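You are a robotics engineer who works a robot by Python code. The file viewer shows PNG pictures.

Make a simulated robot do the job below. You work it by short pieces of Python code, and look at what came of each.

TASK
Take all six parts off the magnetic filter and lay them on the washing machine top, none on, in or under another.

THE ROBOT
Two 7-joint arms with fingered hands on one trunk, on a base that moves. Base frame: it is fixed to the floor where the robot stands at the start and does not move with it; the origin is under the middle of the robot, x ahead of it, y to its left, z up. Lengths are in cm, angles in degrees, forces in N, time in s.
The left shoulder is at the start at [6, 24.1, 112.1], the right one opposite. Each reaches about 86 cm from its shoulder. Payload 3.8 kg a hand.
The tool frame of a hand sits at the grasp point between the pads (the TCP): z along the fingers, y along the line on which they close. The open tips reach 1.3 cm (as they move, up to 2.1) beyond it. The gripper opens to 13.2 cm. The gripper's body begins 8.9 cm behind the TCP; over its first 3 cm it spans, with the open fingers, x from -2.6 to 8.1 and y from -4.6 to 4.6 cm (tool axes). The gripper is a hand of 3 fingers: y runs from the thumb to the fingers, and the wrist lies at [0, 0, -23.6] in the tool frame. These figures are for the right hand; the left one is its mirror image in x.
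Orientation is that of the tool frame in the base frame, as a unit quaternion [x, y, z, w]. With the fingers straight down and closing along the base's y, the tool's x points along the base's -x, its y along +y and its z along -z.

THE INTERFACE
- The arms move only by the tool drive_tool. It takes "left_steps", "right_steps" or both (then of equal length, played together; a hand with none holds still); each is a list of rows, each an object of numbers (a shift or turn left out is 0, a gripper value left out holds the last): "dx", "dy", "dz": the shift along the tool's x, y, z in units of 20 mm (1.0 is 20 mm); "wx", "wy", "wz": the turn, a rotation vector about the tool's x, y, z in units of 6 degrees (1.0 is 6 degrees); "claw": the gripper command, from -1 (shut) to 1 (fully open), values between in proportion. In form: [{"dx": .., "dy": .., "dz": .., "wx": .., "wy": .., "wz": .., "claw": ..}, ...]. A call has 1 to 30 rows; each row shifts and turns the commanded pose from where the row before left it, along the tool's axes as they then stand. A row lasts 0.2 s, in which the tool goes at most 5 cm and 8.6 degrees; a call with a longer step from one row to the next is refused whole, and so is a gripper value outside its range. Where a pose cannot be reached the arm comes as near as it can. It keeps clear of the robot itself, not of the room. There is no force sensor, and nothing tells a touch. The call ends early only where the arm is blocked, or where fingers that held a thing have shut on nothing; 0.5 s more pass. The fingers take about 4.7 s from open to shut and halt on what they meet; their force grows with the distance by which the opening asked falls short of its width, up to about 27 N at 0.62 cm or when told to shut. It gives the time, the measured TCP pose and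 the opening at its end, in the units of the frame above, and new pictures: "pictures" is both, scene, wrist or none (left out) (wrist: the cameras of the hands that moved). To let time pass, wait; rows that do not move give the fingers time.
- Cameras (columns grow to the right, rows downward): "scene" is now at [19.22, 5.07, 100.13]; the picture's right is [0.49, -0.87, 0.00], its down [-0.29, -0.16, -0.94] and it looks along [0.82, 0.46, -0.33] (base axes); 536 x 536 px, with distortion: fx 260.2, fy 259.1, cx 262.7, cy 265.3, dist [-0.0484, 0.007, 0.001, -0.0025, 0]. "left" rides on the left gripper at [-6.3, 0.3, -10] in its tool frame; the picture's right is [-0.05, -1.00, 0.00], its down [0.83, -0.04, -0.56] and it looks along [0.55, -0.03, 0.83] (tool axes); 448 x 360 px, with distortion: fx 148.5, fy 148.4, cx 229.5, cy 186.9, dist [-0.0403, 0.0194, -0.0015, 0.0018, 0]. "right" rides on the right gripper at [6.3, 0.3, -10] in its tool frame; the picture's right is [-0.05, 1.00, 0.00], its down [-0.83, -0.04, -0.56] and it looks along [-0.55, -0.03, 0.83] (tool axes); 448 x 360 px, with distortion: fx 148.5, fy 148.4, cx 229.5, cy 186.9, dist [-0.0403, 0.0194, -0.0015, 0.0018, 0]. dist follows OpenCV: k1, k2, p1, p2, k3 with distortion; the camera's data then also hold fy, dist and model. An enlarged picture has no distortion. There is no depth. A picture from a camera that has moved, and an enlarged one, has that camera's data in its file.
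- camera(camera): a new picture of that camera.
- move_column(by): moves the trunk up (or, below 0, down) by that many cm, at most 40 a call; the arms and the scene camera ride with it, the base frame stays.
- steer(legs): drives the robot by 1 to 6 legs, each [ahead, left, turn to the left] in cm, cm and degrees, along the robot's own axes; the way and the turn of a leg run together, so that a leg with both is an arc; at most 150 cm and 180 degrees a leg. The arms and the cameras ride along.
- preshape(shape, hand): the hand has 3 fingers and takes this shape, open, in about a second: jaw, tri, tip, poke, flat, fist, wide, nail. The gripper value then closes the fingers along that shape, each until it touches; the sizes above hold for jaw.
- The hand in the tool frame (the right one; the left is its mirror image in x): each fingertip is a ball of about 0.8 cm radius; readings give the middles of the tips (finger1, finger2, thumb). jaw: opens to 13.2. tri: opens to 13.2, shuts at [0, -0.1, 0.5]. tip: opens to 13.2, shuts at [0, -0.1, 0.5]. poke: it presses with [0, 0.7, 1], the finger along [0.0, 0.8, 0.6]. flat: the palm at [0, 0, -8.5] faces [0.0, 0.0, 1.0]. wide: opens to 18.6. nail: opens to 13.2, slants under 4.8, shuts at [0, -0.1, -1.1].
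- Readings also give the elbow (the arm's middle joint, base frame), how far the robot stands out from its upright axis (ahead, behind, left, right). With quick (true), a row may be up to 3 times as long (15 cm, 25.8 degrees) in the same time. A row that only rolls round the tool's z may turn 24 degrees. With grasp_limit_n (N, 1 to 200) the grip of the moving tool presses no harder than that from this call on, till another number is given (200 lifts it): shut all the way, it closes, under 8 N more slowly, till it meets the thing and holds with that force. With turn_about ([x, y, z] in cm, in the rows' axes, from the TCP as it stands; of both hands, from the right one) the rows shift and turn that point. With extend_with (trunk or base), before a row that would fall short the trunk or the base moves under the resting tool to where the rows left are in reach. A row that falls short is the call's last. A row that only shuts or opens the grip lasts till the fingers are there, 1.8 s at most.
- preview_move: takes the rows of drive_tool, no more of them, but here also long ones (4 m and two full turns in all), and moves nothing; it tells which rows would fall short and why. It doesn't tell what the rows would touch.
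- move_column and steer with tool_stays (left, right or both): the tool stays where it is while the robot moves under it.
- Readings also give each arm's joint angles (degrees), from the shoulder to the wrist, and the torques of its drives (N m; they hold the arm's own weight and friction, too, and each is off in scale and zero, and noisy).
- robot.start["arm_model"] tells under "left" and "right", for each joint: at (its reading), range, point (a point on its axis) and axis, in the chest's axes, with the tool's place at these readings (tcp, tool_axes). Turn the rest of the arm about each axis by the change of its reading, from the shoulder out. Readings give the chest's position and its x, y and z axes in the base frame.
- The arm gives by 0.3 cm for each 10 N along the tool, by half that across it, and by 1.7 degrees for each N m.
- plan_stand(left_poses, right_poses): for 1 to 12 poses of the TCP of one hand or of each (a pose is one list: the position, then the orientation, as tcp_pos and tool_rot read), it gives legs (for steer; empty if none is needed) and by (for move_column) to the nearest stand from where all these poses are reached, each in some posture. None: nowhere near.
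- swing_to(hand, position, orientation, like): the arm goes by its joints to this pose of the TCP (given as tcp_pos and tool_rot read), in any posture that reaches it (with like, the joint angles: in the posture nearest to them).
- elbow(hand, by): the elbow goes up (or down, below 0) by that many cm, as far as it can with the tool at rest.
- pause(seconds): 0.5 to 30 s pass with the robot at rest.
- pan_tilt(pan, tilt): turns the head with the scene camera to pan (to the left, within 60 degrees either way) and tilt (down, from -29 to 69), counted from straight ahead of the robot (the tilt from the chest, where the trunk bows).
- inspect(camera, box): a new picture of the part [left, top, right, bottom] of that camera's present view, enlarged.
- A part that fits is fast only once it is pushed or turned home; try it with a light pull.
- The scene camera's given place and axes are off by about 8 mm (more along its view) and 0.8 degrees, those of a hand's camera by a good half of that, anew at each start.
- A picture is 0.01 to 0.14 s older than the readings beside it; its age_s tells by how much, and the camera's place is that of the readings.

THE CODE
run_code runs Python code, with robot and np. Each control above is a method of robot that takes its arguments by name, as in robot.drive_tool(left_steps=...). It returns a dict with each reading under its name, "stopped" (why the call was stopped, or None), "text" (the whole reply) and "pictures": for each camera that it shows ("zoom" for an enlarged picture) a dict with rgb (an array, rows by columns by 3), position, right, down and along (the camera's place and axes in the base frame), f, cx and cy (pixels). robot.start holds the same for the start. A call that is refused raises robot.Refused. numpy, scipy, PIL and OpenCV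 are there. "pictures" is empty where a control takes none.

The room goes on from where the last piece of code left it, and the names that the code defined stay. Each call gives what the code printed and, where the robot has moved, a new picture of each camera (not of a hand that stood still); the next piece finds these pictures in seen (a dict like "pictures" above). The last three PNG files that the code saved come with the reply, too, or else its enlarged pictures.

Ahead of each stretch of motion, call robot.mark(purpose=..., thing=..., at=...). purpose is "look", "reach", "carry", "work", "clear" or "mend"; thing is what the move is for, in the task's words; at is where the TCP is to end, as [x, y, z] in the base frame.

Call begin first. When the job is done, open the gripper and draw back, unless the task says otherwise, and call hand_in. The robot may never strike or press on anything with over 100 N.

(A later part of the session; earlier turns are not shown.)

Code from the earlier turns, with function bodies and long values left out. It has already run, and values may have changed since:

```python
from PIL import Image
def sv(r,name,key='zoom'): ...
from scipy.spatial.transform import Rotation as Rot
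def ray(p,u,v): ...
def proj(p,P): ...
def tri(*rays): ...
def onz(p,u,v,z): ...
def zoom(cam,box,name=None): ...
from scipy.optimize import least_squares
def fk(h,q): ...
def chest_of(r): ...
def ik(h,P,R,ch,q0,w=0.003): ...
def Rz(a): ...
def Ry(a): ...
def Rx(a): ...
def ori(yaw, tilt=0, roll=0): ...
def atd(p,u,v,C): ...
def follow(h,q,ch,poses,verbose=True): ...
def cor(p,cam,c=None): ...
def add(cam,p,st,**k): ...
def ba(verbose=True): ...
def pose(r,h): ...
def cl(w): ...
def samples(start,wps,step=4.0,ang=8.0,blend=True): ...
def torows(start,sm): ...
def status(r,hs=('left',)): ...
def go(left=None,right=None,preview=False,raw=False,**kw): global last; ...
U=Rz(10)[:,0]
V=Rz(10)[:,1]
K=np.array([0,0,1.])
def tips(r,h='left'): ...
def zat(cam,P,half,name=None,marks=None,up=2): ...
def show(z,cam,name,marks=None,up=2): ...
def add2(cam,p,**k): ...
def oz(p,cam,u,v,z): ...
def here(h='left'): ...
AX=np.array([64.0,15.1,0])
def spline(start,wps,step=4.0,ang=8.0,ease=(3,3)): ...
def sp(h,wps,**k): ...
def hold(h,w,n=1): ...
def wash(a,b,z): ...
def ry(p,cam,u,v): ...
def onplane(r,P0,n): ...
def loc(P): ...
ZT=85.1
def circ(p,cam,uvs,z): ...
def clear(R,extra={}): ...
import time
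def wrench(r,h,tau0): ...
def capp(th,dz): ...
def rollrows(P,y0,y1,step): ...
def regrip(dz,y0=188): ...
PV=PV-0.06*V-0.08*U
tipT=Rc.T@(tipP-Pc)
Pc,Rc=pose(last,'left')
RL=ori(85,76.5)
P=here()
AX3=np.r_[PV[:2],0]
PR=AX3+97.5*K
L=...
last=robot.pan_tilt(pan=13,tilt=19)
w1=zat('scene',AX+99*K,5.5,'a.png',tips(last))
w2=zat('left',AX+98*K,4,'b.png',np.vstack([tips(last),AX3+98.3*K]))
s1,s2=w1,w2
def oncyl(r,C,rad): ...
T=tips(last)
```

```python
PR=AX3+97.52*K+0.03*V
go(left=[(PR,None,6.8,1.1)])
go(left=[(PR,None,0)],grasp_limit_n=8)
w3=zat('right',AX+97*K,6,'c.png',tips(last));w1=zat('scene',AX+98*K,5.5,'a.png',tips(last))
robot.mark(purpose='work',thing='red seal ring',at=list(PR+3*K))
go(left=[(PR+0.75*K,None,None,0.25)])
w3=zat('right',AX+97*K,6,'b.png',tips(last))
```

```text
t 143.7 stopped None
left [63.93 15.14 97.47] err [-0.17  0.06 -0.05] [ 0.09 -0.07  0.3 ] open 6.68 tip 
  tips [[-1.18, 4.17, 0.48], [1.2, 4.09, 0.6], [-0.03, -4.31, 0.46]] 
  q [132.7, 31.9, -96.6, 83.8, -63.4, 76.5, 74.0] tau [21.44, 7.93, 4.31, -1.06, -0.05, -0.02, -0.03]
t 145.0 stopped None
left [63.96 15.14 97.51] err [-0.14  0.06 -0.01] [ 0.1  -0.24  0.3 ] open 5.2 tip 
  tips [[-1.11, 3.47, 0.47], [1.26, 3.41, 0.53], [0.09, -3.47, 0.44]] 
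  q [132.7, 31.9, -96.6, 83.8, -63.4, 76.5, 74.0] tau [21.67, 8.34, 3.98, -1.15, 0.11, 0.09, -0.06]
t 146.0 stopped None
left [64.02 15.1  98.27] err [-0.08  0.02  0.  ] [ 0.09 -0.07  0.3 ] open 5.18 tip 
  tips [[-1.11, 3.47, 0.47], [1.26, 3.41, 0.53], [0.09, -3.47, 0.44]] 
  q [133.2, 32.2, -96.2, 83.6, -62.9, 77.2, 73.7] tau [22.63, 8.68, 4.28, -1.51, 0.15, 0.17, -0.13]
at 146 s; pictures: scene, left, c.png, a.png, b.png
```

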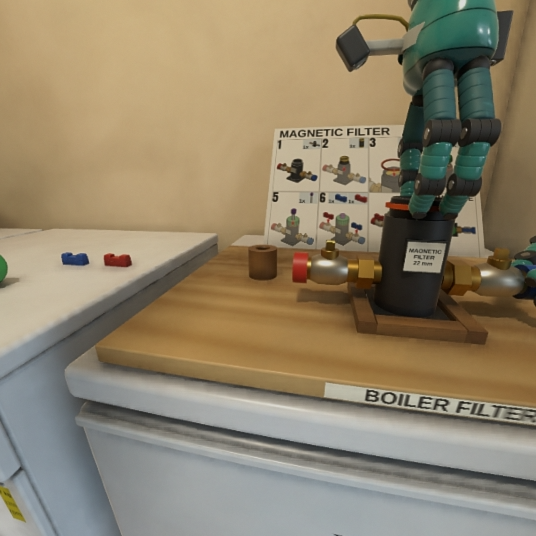

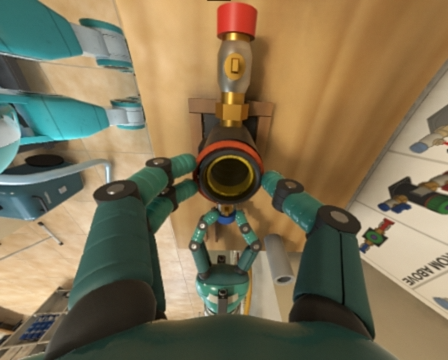

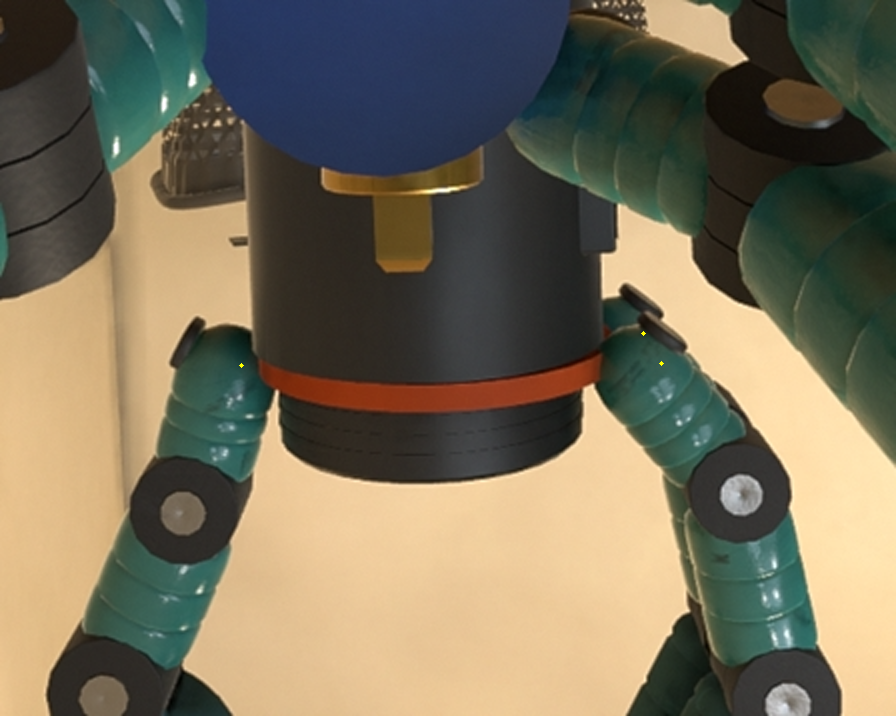

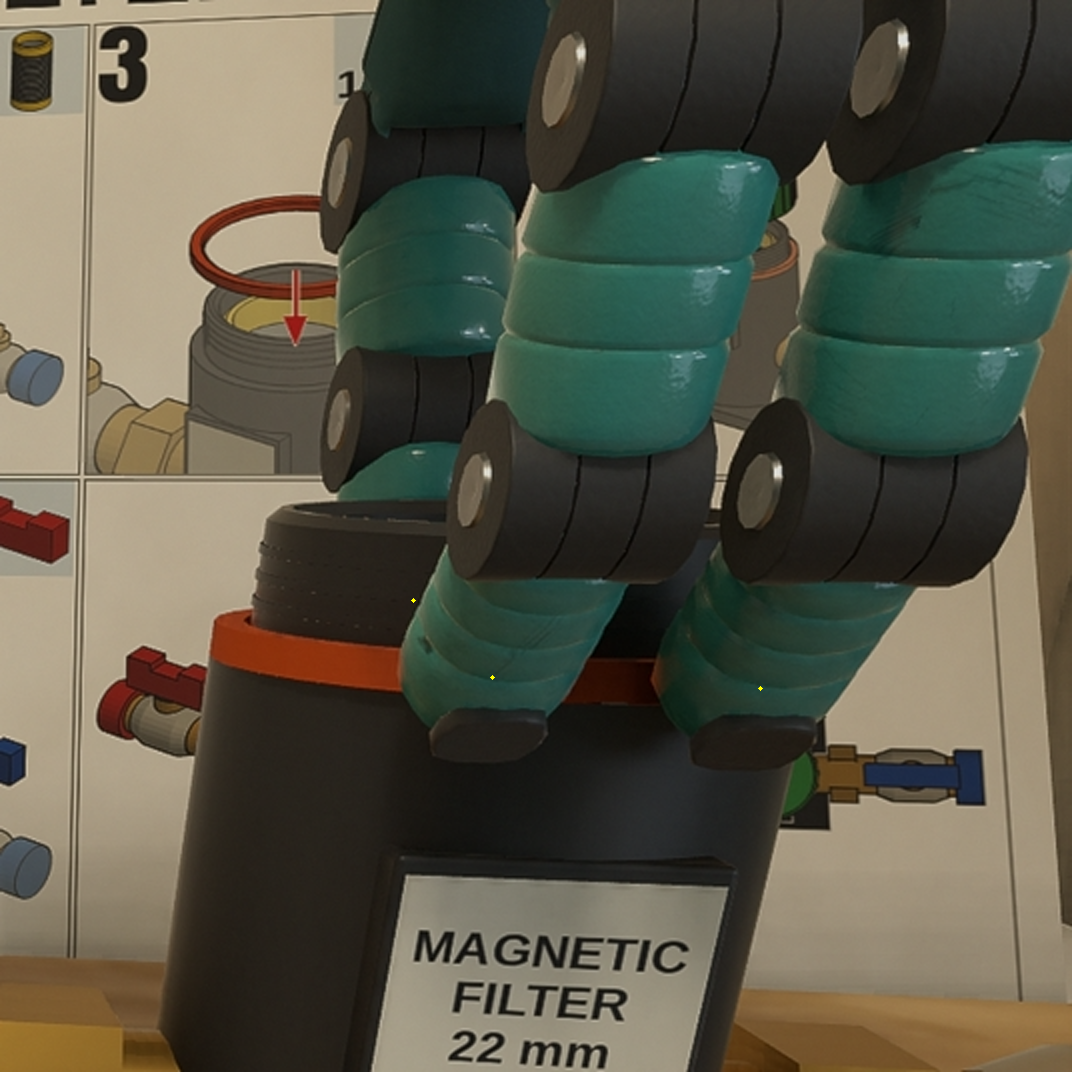

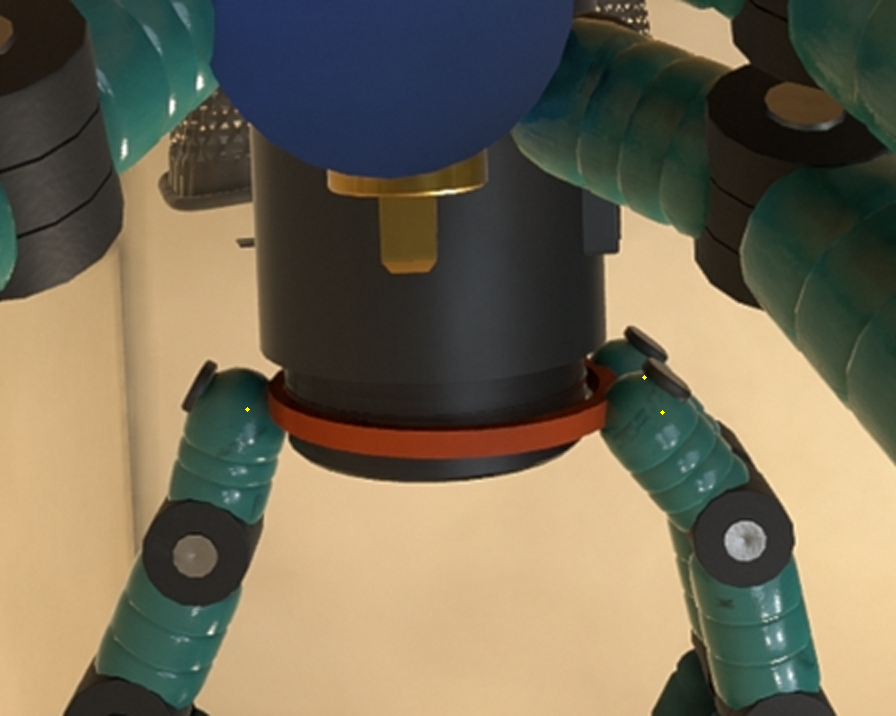

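```python
PRL=wash(9,8,ZT+1.45)
go(left=[(PR+2.2*K,None,None,0.5)])
robot.mark(purpose='carry',thing='red seal ring',at=list(PRL))
L=sp('left',[(PR+3.5*K,None,None),(PR+4*K+8*V-2*U,None,None),(PRL-3*V+1*U+7*K,None,None),(PRL+1.2*K,None,None)],step=3.4,ease=(3,3))
L+=samples(L[-1][:2],[(PRL+0.5*K,None,None),(PRL,None,None,0.25)])
go(left=L,raw=True)
w1=zoom('scene',[0,240,100,340]);show(w1,'scene','a.png');w2=zat('left',here(),6,'b.png')
```

```text
t 147.1 stopped None
left [64.12 14.99 99.69] err [ 0.02 -0.09 -0.03] [ 0.01 -0.16  0.3 ] open 5.18 tip 
  tips [[-1.11, 3.47, 0.47], [1.26, 3.41, 0.53], [0.09, -3.47, 0.44]] 
  q [134.2, 32.4, -95.4, 82.6, -62.0, 78.8, 73.2] tau [21.71, 7.78, 4.11, -1.67, -0.02, 0.17, -0.12]
t 151.6 stopped None
left [49.2  57.86 86.49] err [-0.27 -0.08 -0.06] [ 0.09 -0.07  0.3 ] open 5.19 tip 
  tips [[-1.11, 3.47, 0.47], [1.26, 3.41, 0.53], [0.09, -3.47, 0.44]] 
  q [111.5, 100.8, -107.4, 117.4, -83.7, 66.2, 36.6] tau [10.95, 3.02, 4.25, 0.0, -0.07, 0.03, -0.06]
at 152 s; pictures: scene, left, a.png, b.png
```

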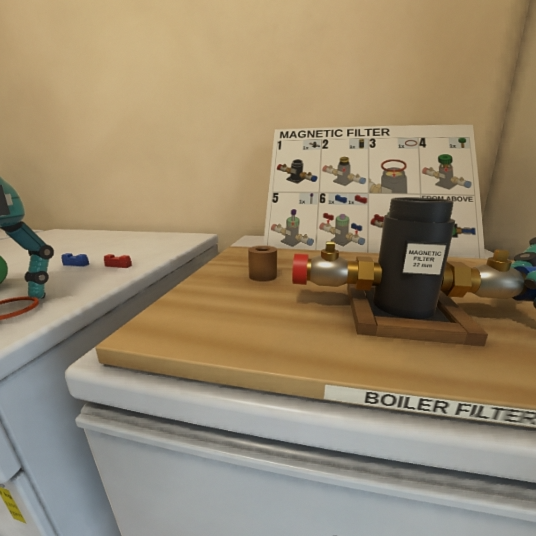

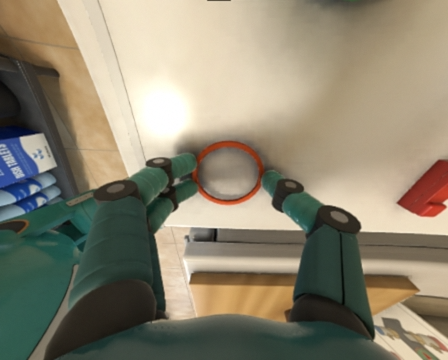

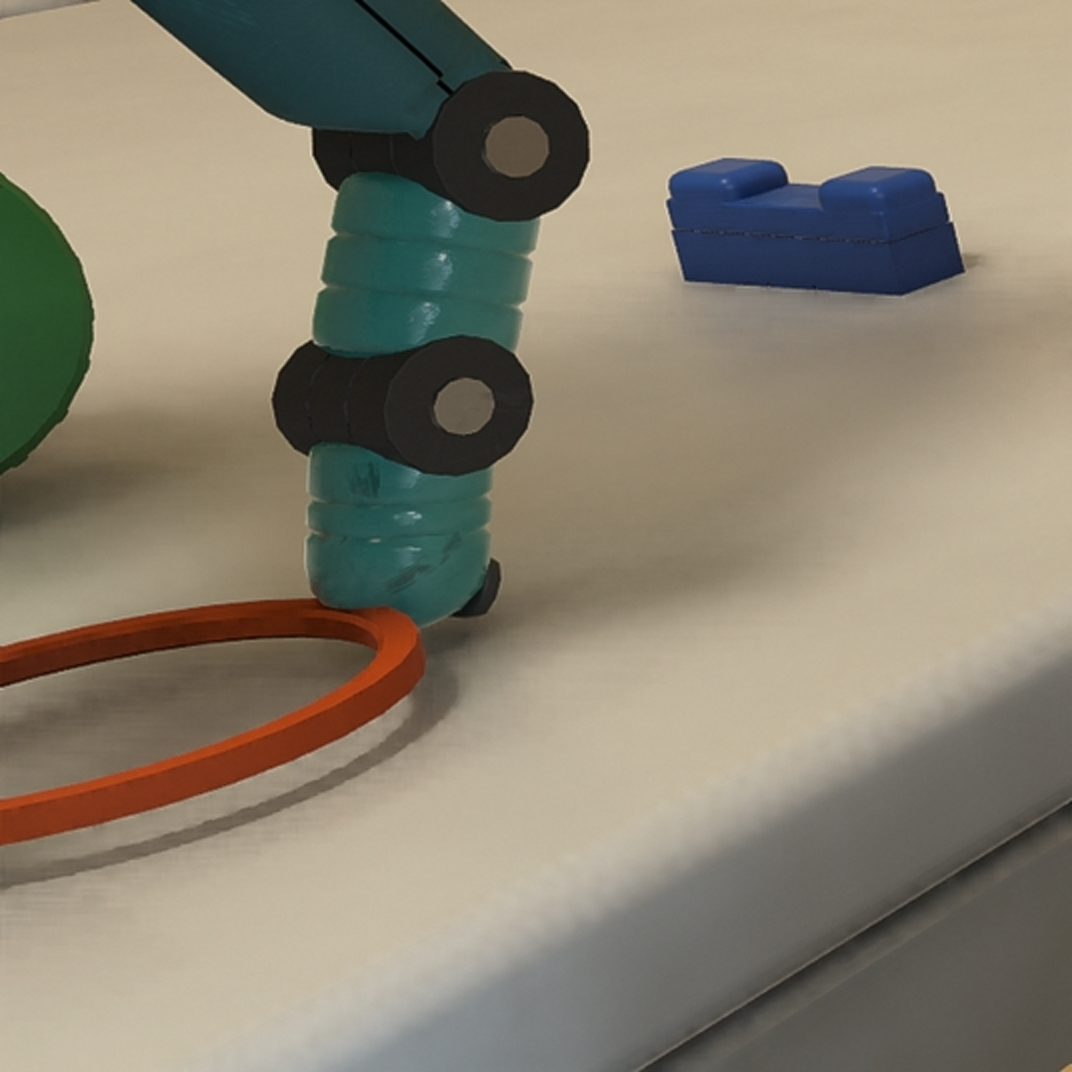

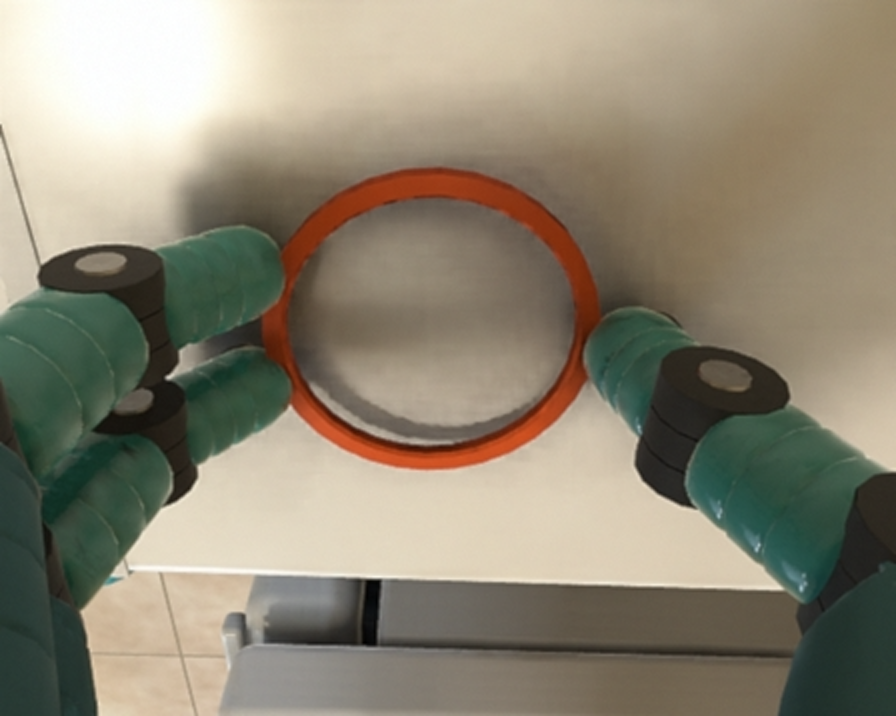

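```python
robot.mark(purpose='clear',thing='red seal ring',at=list(here()+5*K))
P=here()-0.08*K
go(left=[(P,None,None),(P,None,7.2)],right=[(here('right')+0.1*K,None,None),(here('right')+0.1*K,None,5.4)],grasp_limit_n=200)
RS=ori(125,5);TH=np.array([0,-4.92,0.4])
def thumb_at(P,R=None): R=RS if R is None else R;return np.array(P)-R@TH
RG=ori(100,-50);PG=AX3+100.3*K-0.47*RG[:,2]
Rr=sp('right',[(here('right')+4*K-1.5*V,ori(100,55),8.0),(thumb_at(AX3+102*K)-5*V,ori(118,18),None),(thumb_at(AX3+100.3*K),RS,None)],step=2.2,ang=5,ease=(2,2.5))
L=sp('left',[(here()+4*K,None,None),(here()+11*K-8*V+3*U,ori(100,-18),6.2),(PG+8*V+4*K,RG,None)],step=3.4,ang=6,ease=(2,3))
print(len(L),len(Rr))
go(left=L,right=Rr,raw=True,preview=True);
w2=zat('left',here(),6,'b.png')
```

```text
t 153.2 stopped None
left [49.28 57.96 86.43] err [-0.19  0.02 -0.04] [ 0.09 -0.07  0.3 ] open 7.19 tip 
  tips [[-1.27, 4.45, 0.46], [1.21, 4.28, 0.48], [0.02, -4.53, 0.34]] 
  q [111.5, 100.7, -107.4, 117.5, -83.8, 66.1, 36.7] tau [10.98, 2.66, 4.28, -0.17, 0.01, 0.05, -0.06]
right [66.18  4.08 90.97] err [-0.15 -0.12 -0.05] [-0.15  0.15 -0.07] open 5.44 jaw 
  tips [[1.21, 3.45, 0.52], [-1.21, 3.5, 0.52], [0.07, -3.63, 0.47]] 
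  q [51.8, 70.7, -32.7, 99.4, 129.2, -61.4, -160.7] tau [7.46, 11.58, 7.92, 0.37, 0.72, 0.16, 0.2]
15 15
15 rows every row is in reach
left fingertips at the last pose, as now bent (base frame): [[58.2, 22.9, 103.3], [58.6, 21.4, 105.2], [67.2, 23.8, 104.3]]
right fingertips at the last pose, as now bent (base frame): [[57.7, 9.2, 100.0], [56.4, 11.2, 100.3], [62.9, 14.3, 100.3]]
at 153 s; pictures: scene, right, left, b.png
```

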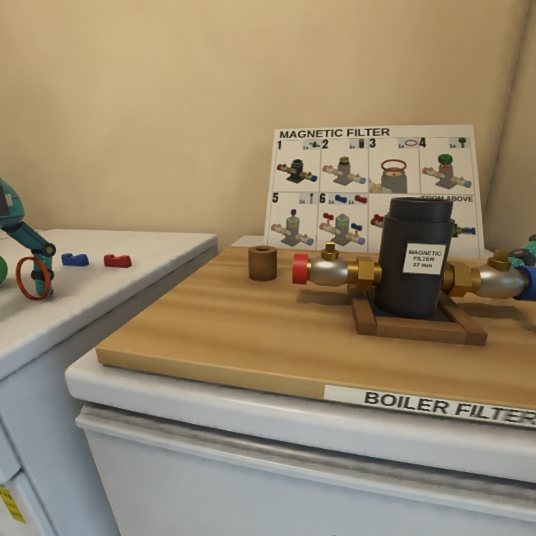

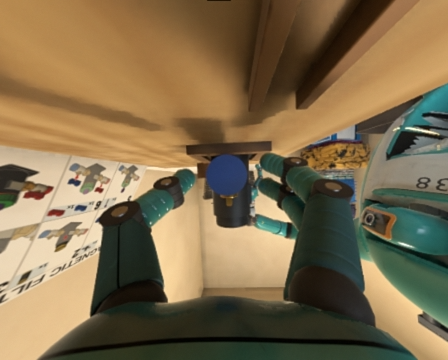

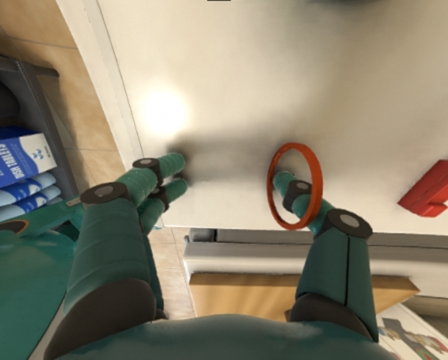

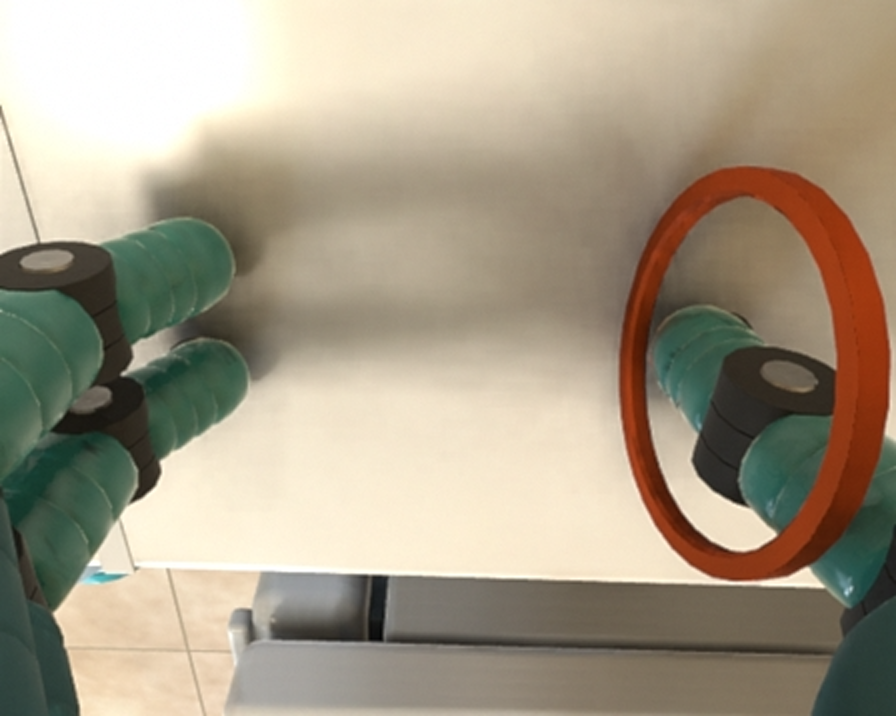

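```python
w1=zoom('scene',[0,225,90,315]);show(w1,'scene','a.png',tips(last));w2=zoom('left',[235,125,385,245]);show(w2,'left','b.png',tips(last))
print(tips(last))
```

```text
[[44.68 58.41 85.96]
 [45.29 56.   85.94]
 [53.74 58.75 86.1 ]]
at 154 s; pictures: a.png, b.png
```

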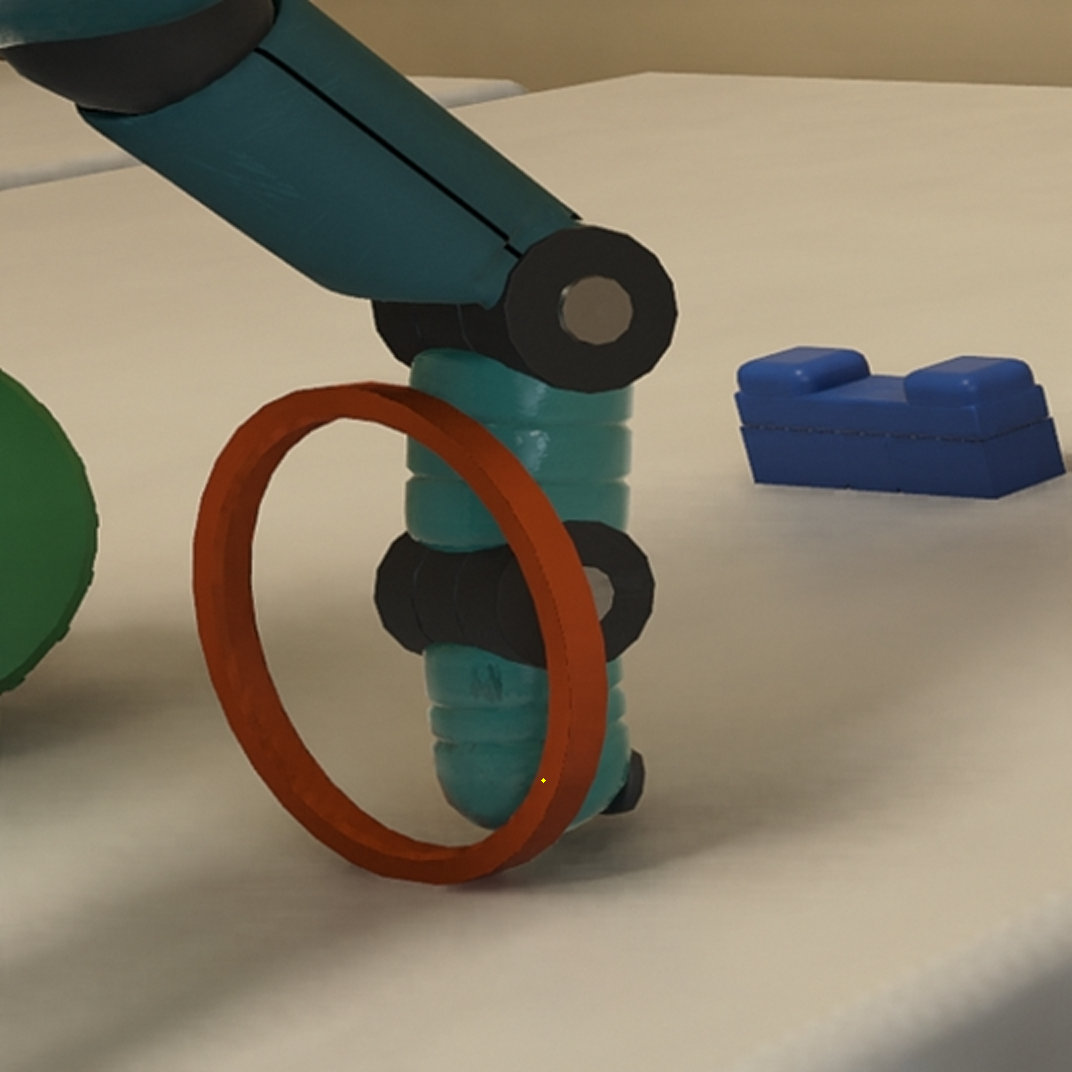

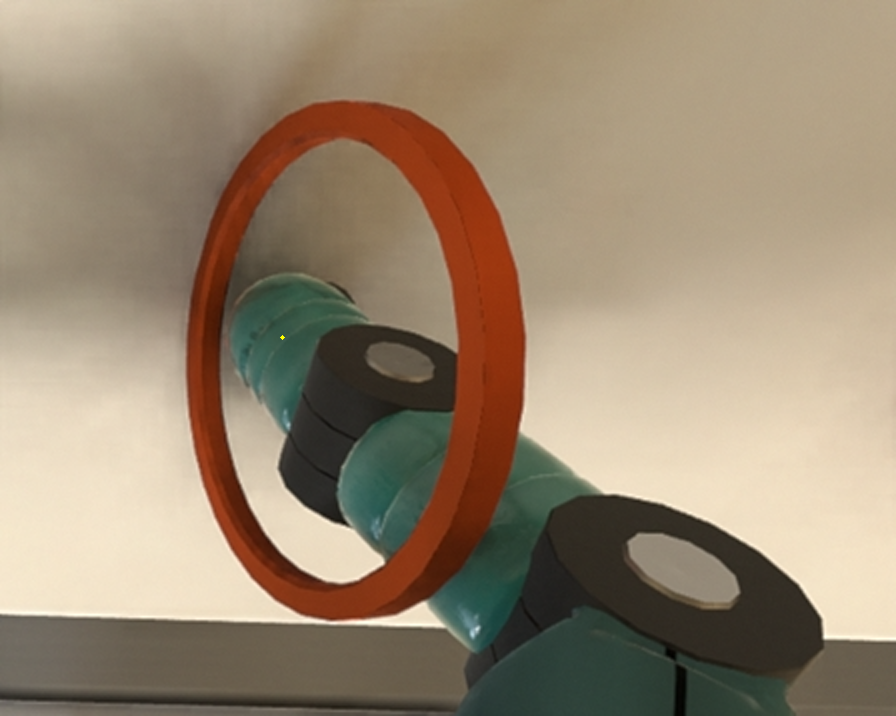

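```python
def redmask(p):
    a=p['rgb'].astype(int);return (a[...,0]>70)&(a[...,0]>2.0*a[...,1])&(a[...,0]>2.8*a[...,2])&(a[...,1]>12)
rng=np.random.default_rng(0);RY=[]
for p,cam in ((w1,'scene'),(w2,'left')):
    vv,uu=np.nonzero(redmask(p));i=rng.choice(len(uu),250);q=cor(p,cam);RY+=[ray(q,u,v) for u,v in zip(uu[i],vv[i])]
O=np.array([r[0] for r in RY]);D=np.array([r[1] for r in RY]);ang=np.linspace(0,2*np.pi,240)
def f(x):
    R=Rz(x[3])@Ry(x[4]);C=x[:3]+2.75*(np.outer(np.cos(ang),R[:,1])+np.outer(np.sin(ang),R[:,2]))
    return np.linalg.norm(np.cross(C[None]-O[:,None],D[:,None]),axis=2).min(1)
s=least_squares(f,[52.6,58.6,88,10,5]);print(s.x,np.sqrt(np.mean(s.fun**2)),(s.x[:3]-tips(last)[2])@np.c_[U,V,K])
```

```text
[53.1  59.48 88.09  8.37  9.4 ] 0.1367698937222957 [-0.5   0.83  1.99]
at 154 s; pictures: none, as the robot has not moved
```

```python
P=here()+0.12*K
robot.mark(purpose='mend',thing='red seal ring',at=list(P+5.9*U+0.6*V))
go(left=[(P+1.0*U+0.5*V,None,7.6,0.3),(P+5.9*U+0.6*V,None,8.2,0.42)])
w1=zoom('scene',[0,225,120,335]);show(w1,'scene','a.png',tips(last));w2=zat('left',here(),7,'b.png')
```

```text
t 157.2 stopped None
left [54.98 59.75 86.54] err [-0.2   0.19 -0.05] [ 0.01 -0.16  0.3 ] open 7.99 tip 
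  tips [[-1.18, 4.84, 0.44], [1.18, 4.84, 0.55], [0.01, -5.0, 0.43]] 
  q [112.9, 92.0, -108.8, 103.8, -78.5, 66.0, 30.6] tau [13.47, 3.62, 4.38, -0.32, 0.01, 0.06, -0.07]
at 157 s; pictures: scene, left, a.png, b.png
```

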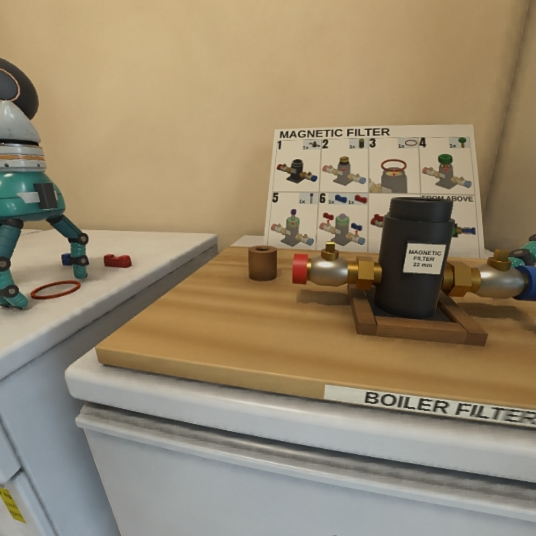

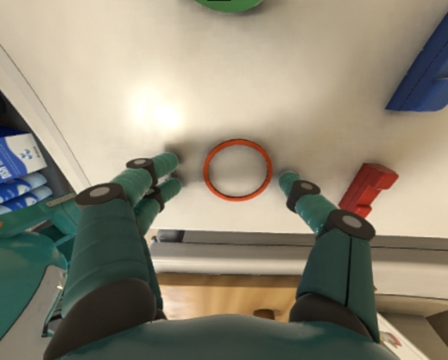

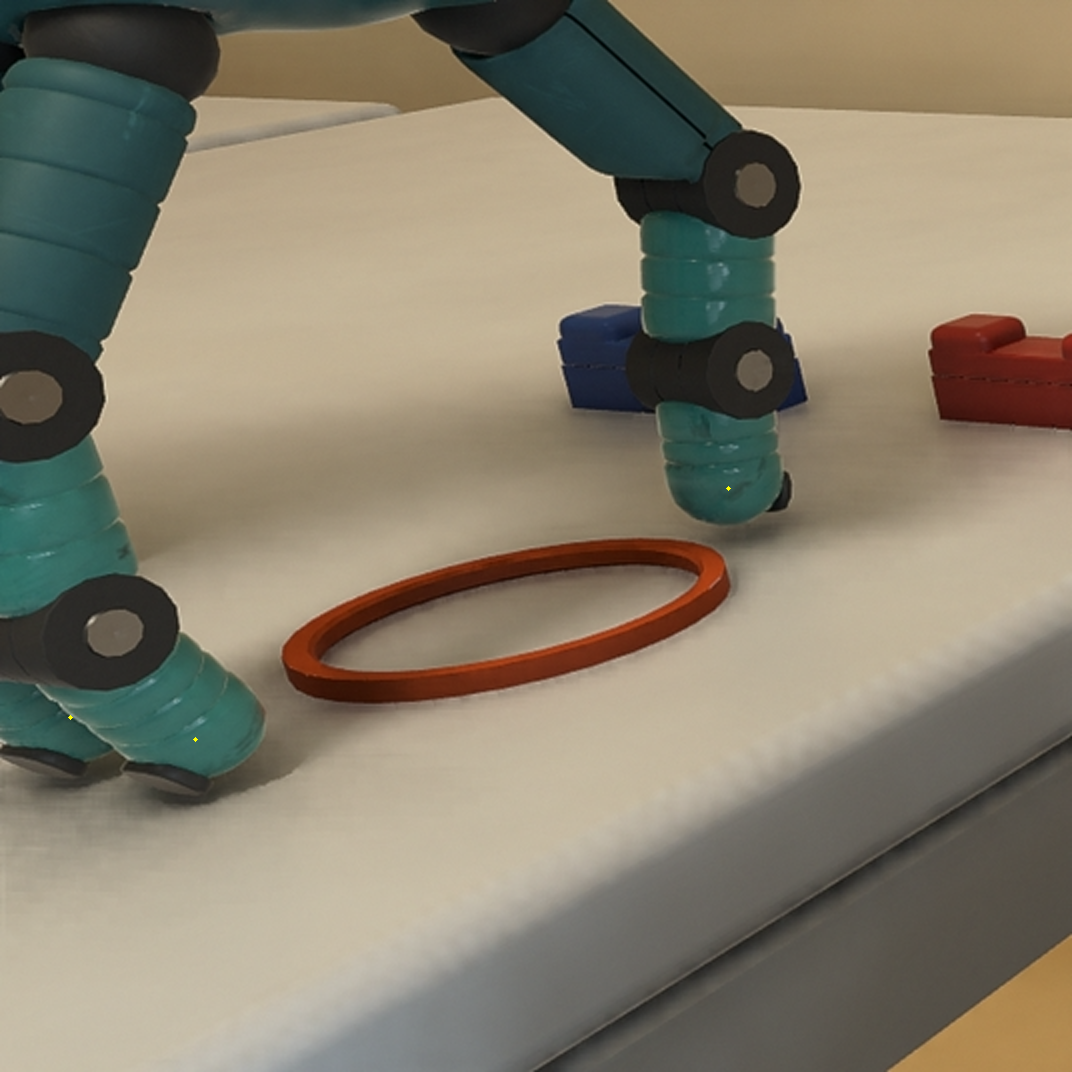

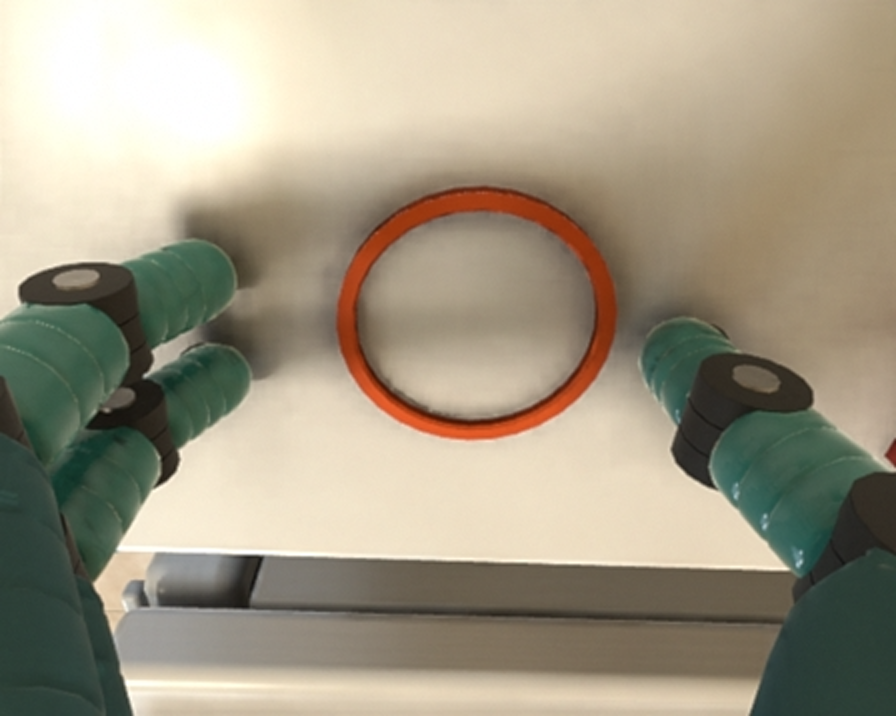

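```python
Rr=sp('right',[(here('right')+4*K-1.5*V,ori(100,55),8.0),(thumb_at(AX3+102*K)-5*V,ori(118,18),None),(thumb_at(AX3+100.3*K),RS,None)],step=2.2,ang=5,ease=(2,2.5))
L=sp('left',[(here()+4*K,None,None),(here()+11*K-8*V+2*U,ori(100,-18),6.2),(PG+8*V+4*K,RG,None)],step=3.4,ang=6,ease=(2,3))
robot.mark(purpose='reach',thing='strainer',at=list(thumb_at(AX3+94.3*K)))
go(left=L,right=Rr,raw=True)
TR=tips(last,'right')
w1=zat('scene',AX+100*K,7,'a.png',TR);w2=zat('left',AX+99*K,5,'b.png',np.vstack([TR,AX3+98.35*K]));w3=zat('right',AX+99*K,5,'c.png',np.vstack([TR,AX3+98.35*K]))
```

```text
t 160.7 stopped None
left [ 62.58  23.24 104.55] err [-0.07 -0.04 -0.05] [-0.11 -0.03  0.12] open 6.12 tip 
  tips [[-1.26, 3.83, 0.46], [1.14, 3.86, 0.49], [0.05, -4.0, 0.39]] 
  q [120.3, 74.0, -92.8, 108.8, -35.8, 41.6, 37.6] tau [18.13, 4.69, 5.13, -0.49, 0.36, -0.37, -0.09]
right [ 60.11  12.16 100.73] err [ 0.02 -0.04  0.03] [0.06 0.13 0.18] open 7.99 jaw 
  tips [[1.2, 4.77, 0.6], [-1.19, 4.8, 0.51], [-0.06, -4.93, 0.37]] 
  q [103.4, 52.3, -55.0, 108.4, 101.5, -101.2, -124.1] tau [10.01, 5.74, 7.89, -1.79, -0.21, 0.07, 0.19]
at 161 s; pictures: scene, right, left, a.png, b.png, c.png
```

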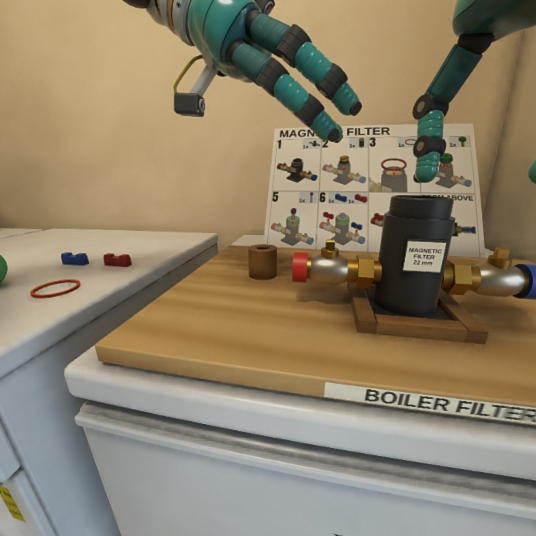

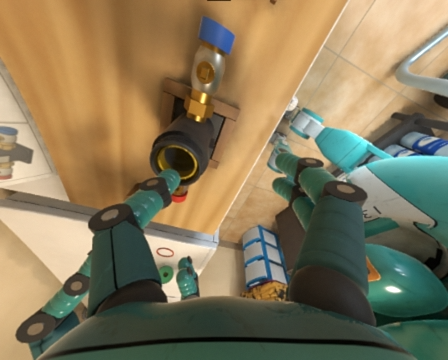

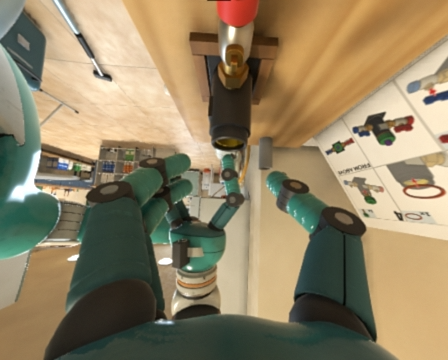

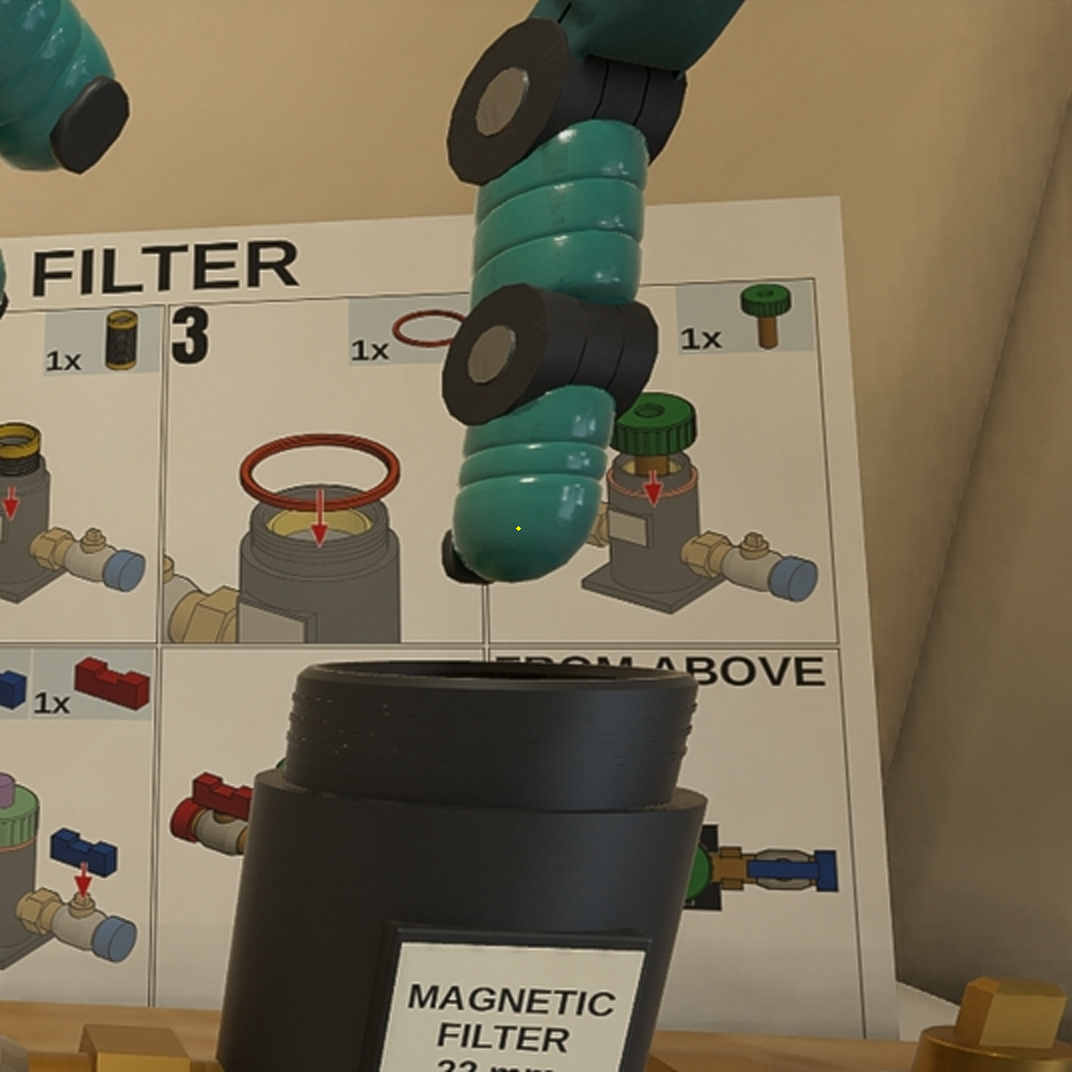

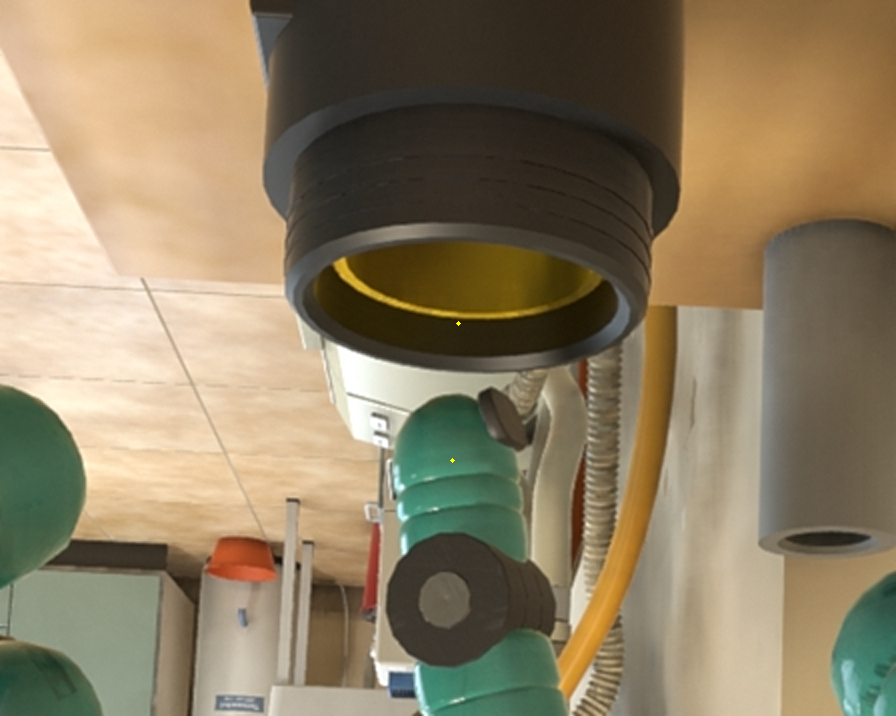

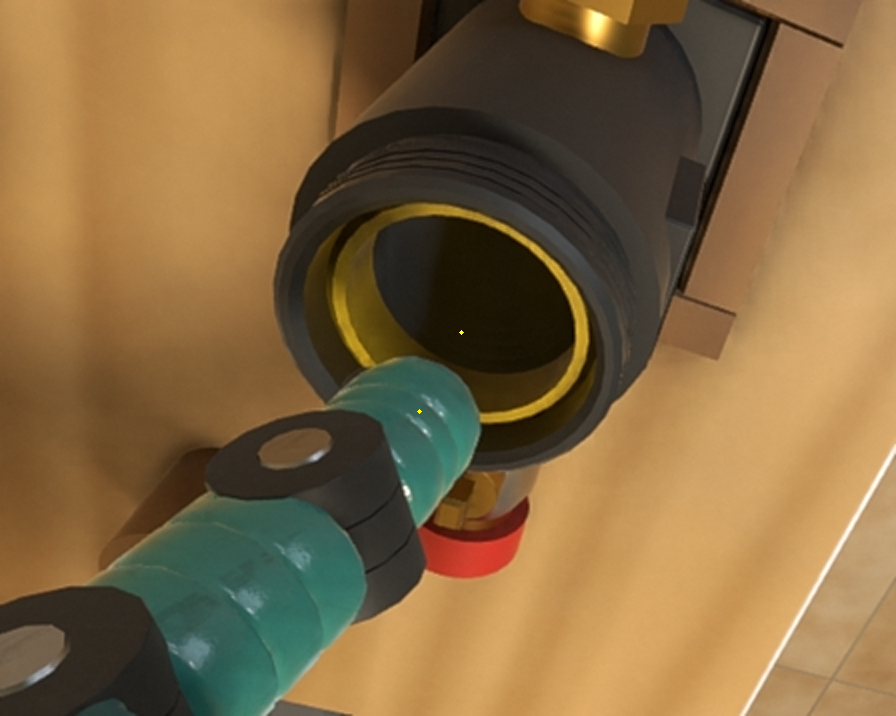

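```python
NK,e=tri(ry(w1,'scene',498,672),ry(w2,'left',467,302));print(NK,e)
DP=RS[:,1].copy();DX=np.cross(DP,K);B=np.c_[DP,DX,K]
for n,a,b in [('tip',(526,510),(457,458)),('distal',(551,355),(472,600))]:
    P,e=tri(ry(w1,'scene',*a),ry(w2,'left',*b));print(n,(P-NK)@B,e)
zz=zat('left',AX+103*K,6,'b.png');print(DP,DX)
```

```text
[64.21 15.04 98.2 ] [0.17, 0.17]
tip [0.04 0.04 2.27] [0.15, 0.15]
distal [-0.2  -0.12  4.3 ] [0.17, 0.17]
[-0.82 -0.57  0.  ] [-0.57  0.82  0.  ]
at 161 s; pictures: b.png
```

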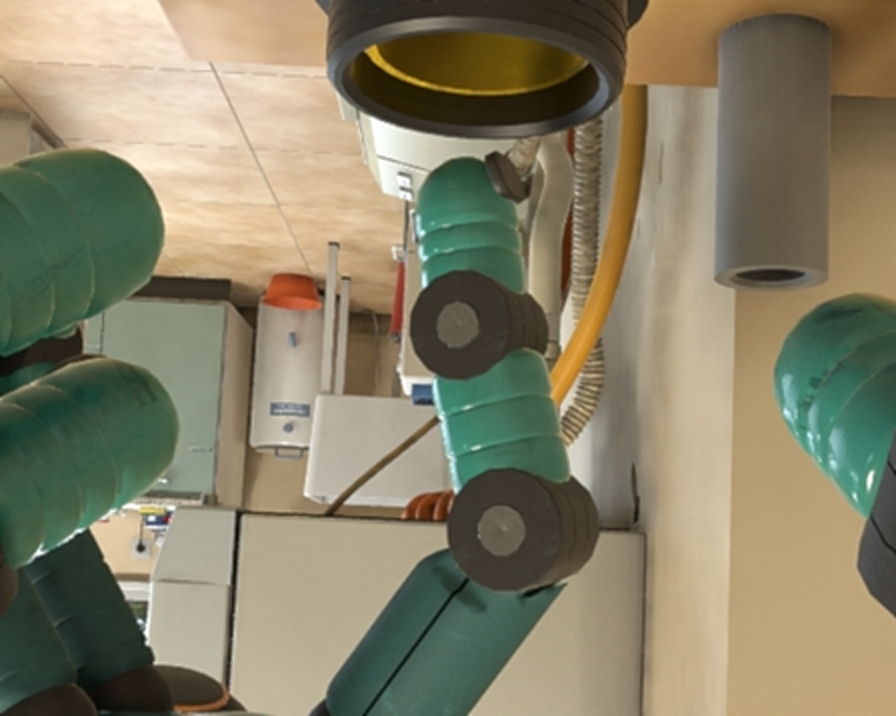

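```python
RS=Rot.from_rotvec(DX*np.radians(5)).as_matrix()@ori(125,2);print(RS[:,2]@DP)
go(right=[(thumb_at(AX3+0.1*DP+97.3*K),RS,None,1.2),(thumb_at(AX3+0.5*DP+94.05*K),RS,None,0.8)])
TR0=np.array(last['right_joint torques'])
BOX4=[340,170,510,345];r0=zoom('scene',BOX4);w3=zat('right',AX+98*K,4,'b.png')
robot.mark(purpose='work',thing='strainer',at=list(thumb_at(AX3+1.25*DP+98*K)))
go(right=[(thumb_at(AX3+1.2*DP+94.05*K),RS,None,0.18)])
print(wrench(last,'right',TR0)[:3]@B,np.array(last['right_joint torques'])-TR0)
now=zoom('scene',BOX4);Image.fromarray(np.hstack([r0['rgb'],now['rgb']])).save('a.png');w3=zat('right',AX+98*K,4,'c.png')
```

```text
0.0871026498240457
t 162.7 stopped None
right [59.56 12.02 95.03] err [-0.15  0.06  0.15] [ 0.04 -0.09  0.11] open 7.99 jaw 
  tips [[1.2, 4.77, 0.6], [-1.19, 4.8, 0.51], [-0.06, -4.93, 0.37]] 
  q [103.1, 50.3, -64.7, 107.5, 99.5, -97.7, -124.3] tau [10.54, 5.58, 7.85, -1.52, -0.16, -0.01, 0.19]
t 164.0 stopped None
right [59.1  11.61 94.91] err [-0.04  0.05  0.03] [ 0.03 -0.1   0.01] open 8.03 jaw 
  tips [[1.2, 4.77, 0.6], [-1.19, 4.8, 0.51], [0.01, -5.03, 0.32]] 
  q [102.7, 51.0, -64.4, 109.3, 99.5, -97.5, -123.3] tau [10.01, 5.49, 7.34, -1.52, 0.31, -0.16, 0.21]
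[ 0.22 -0.02 -0.46] [-0.53 -0.09 -0.51  0.    0.47 -0.15  0.02]
at 164 s; pictures: scene, right, b.png, a.png, c.png
```

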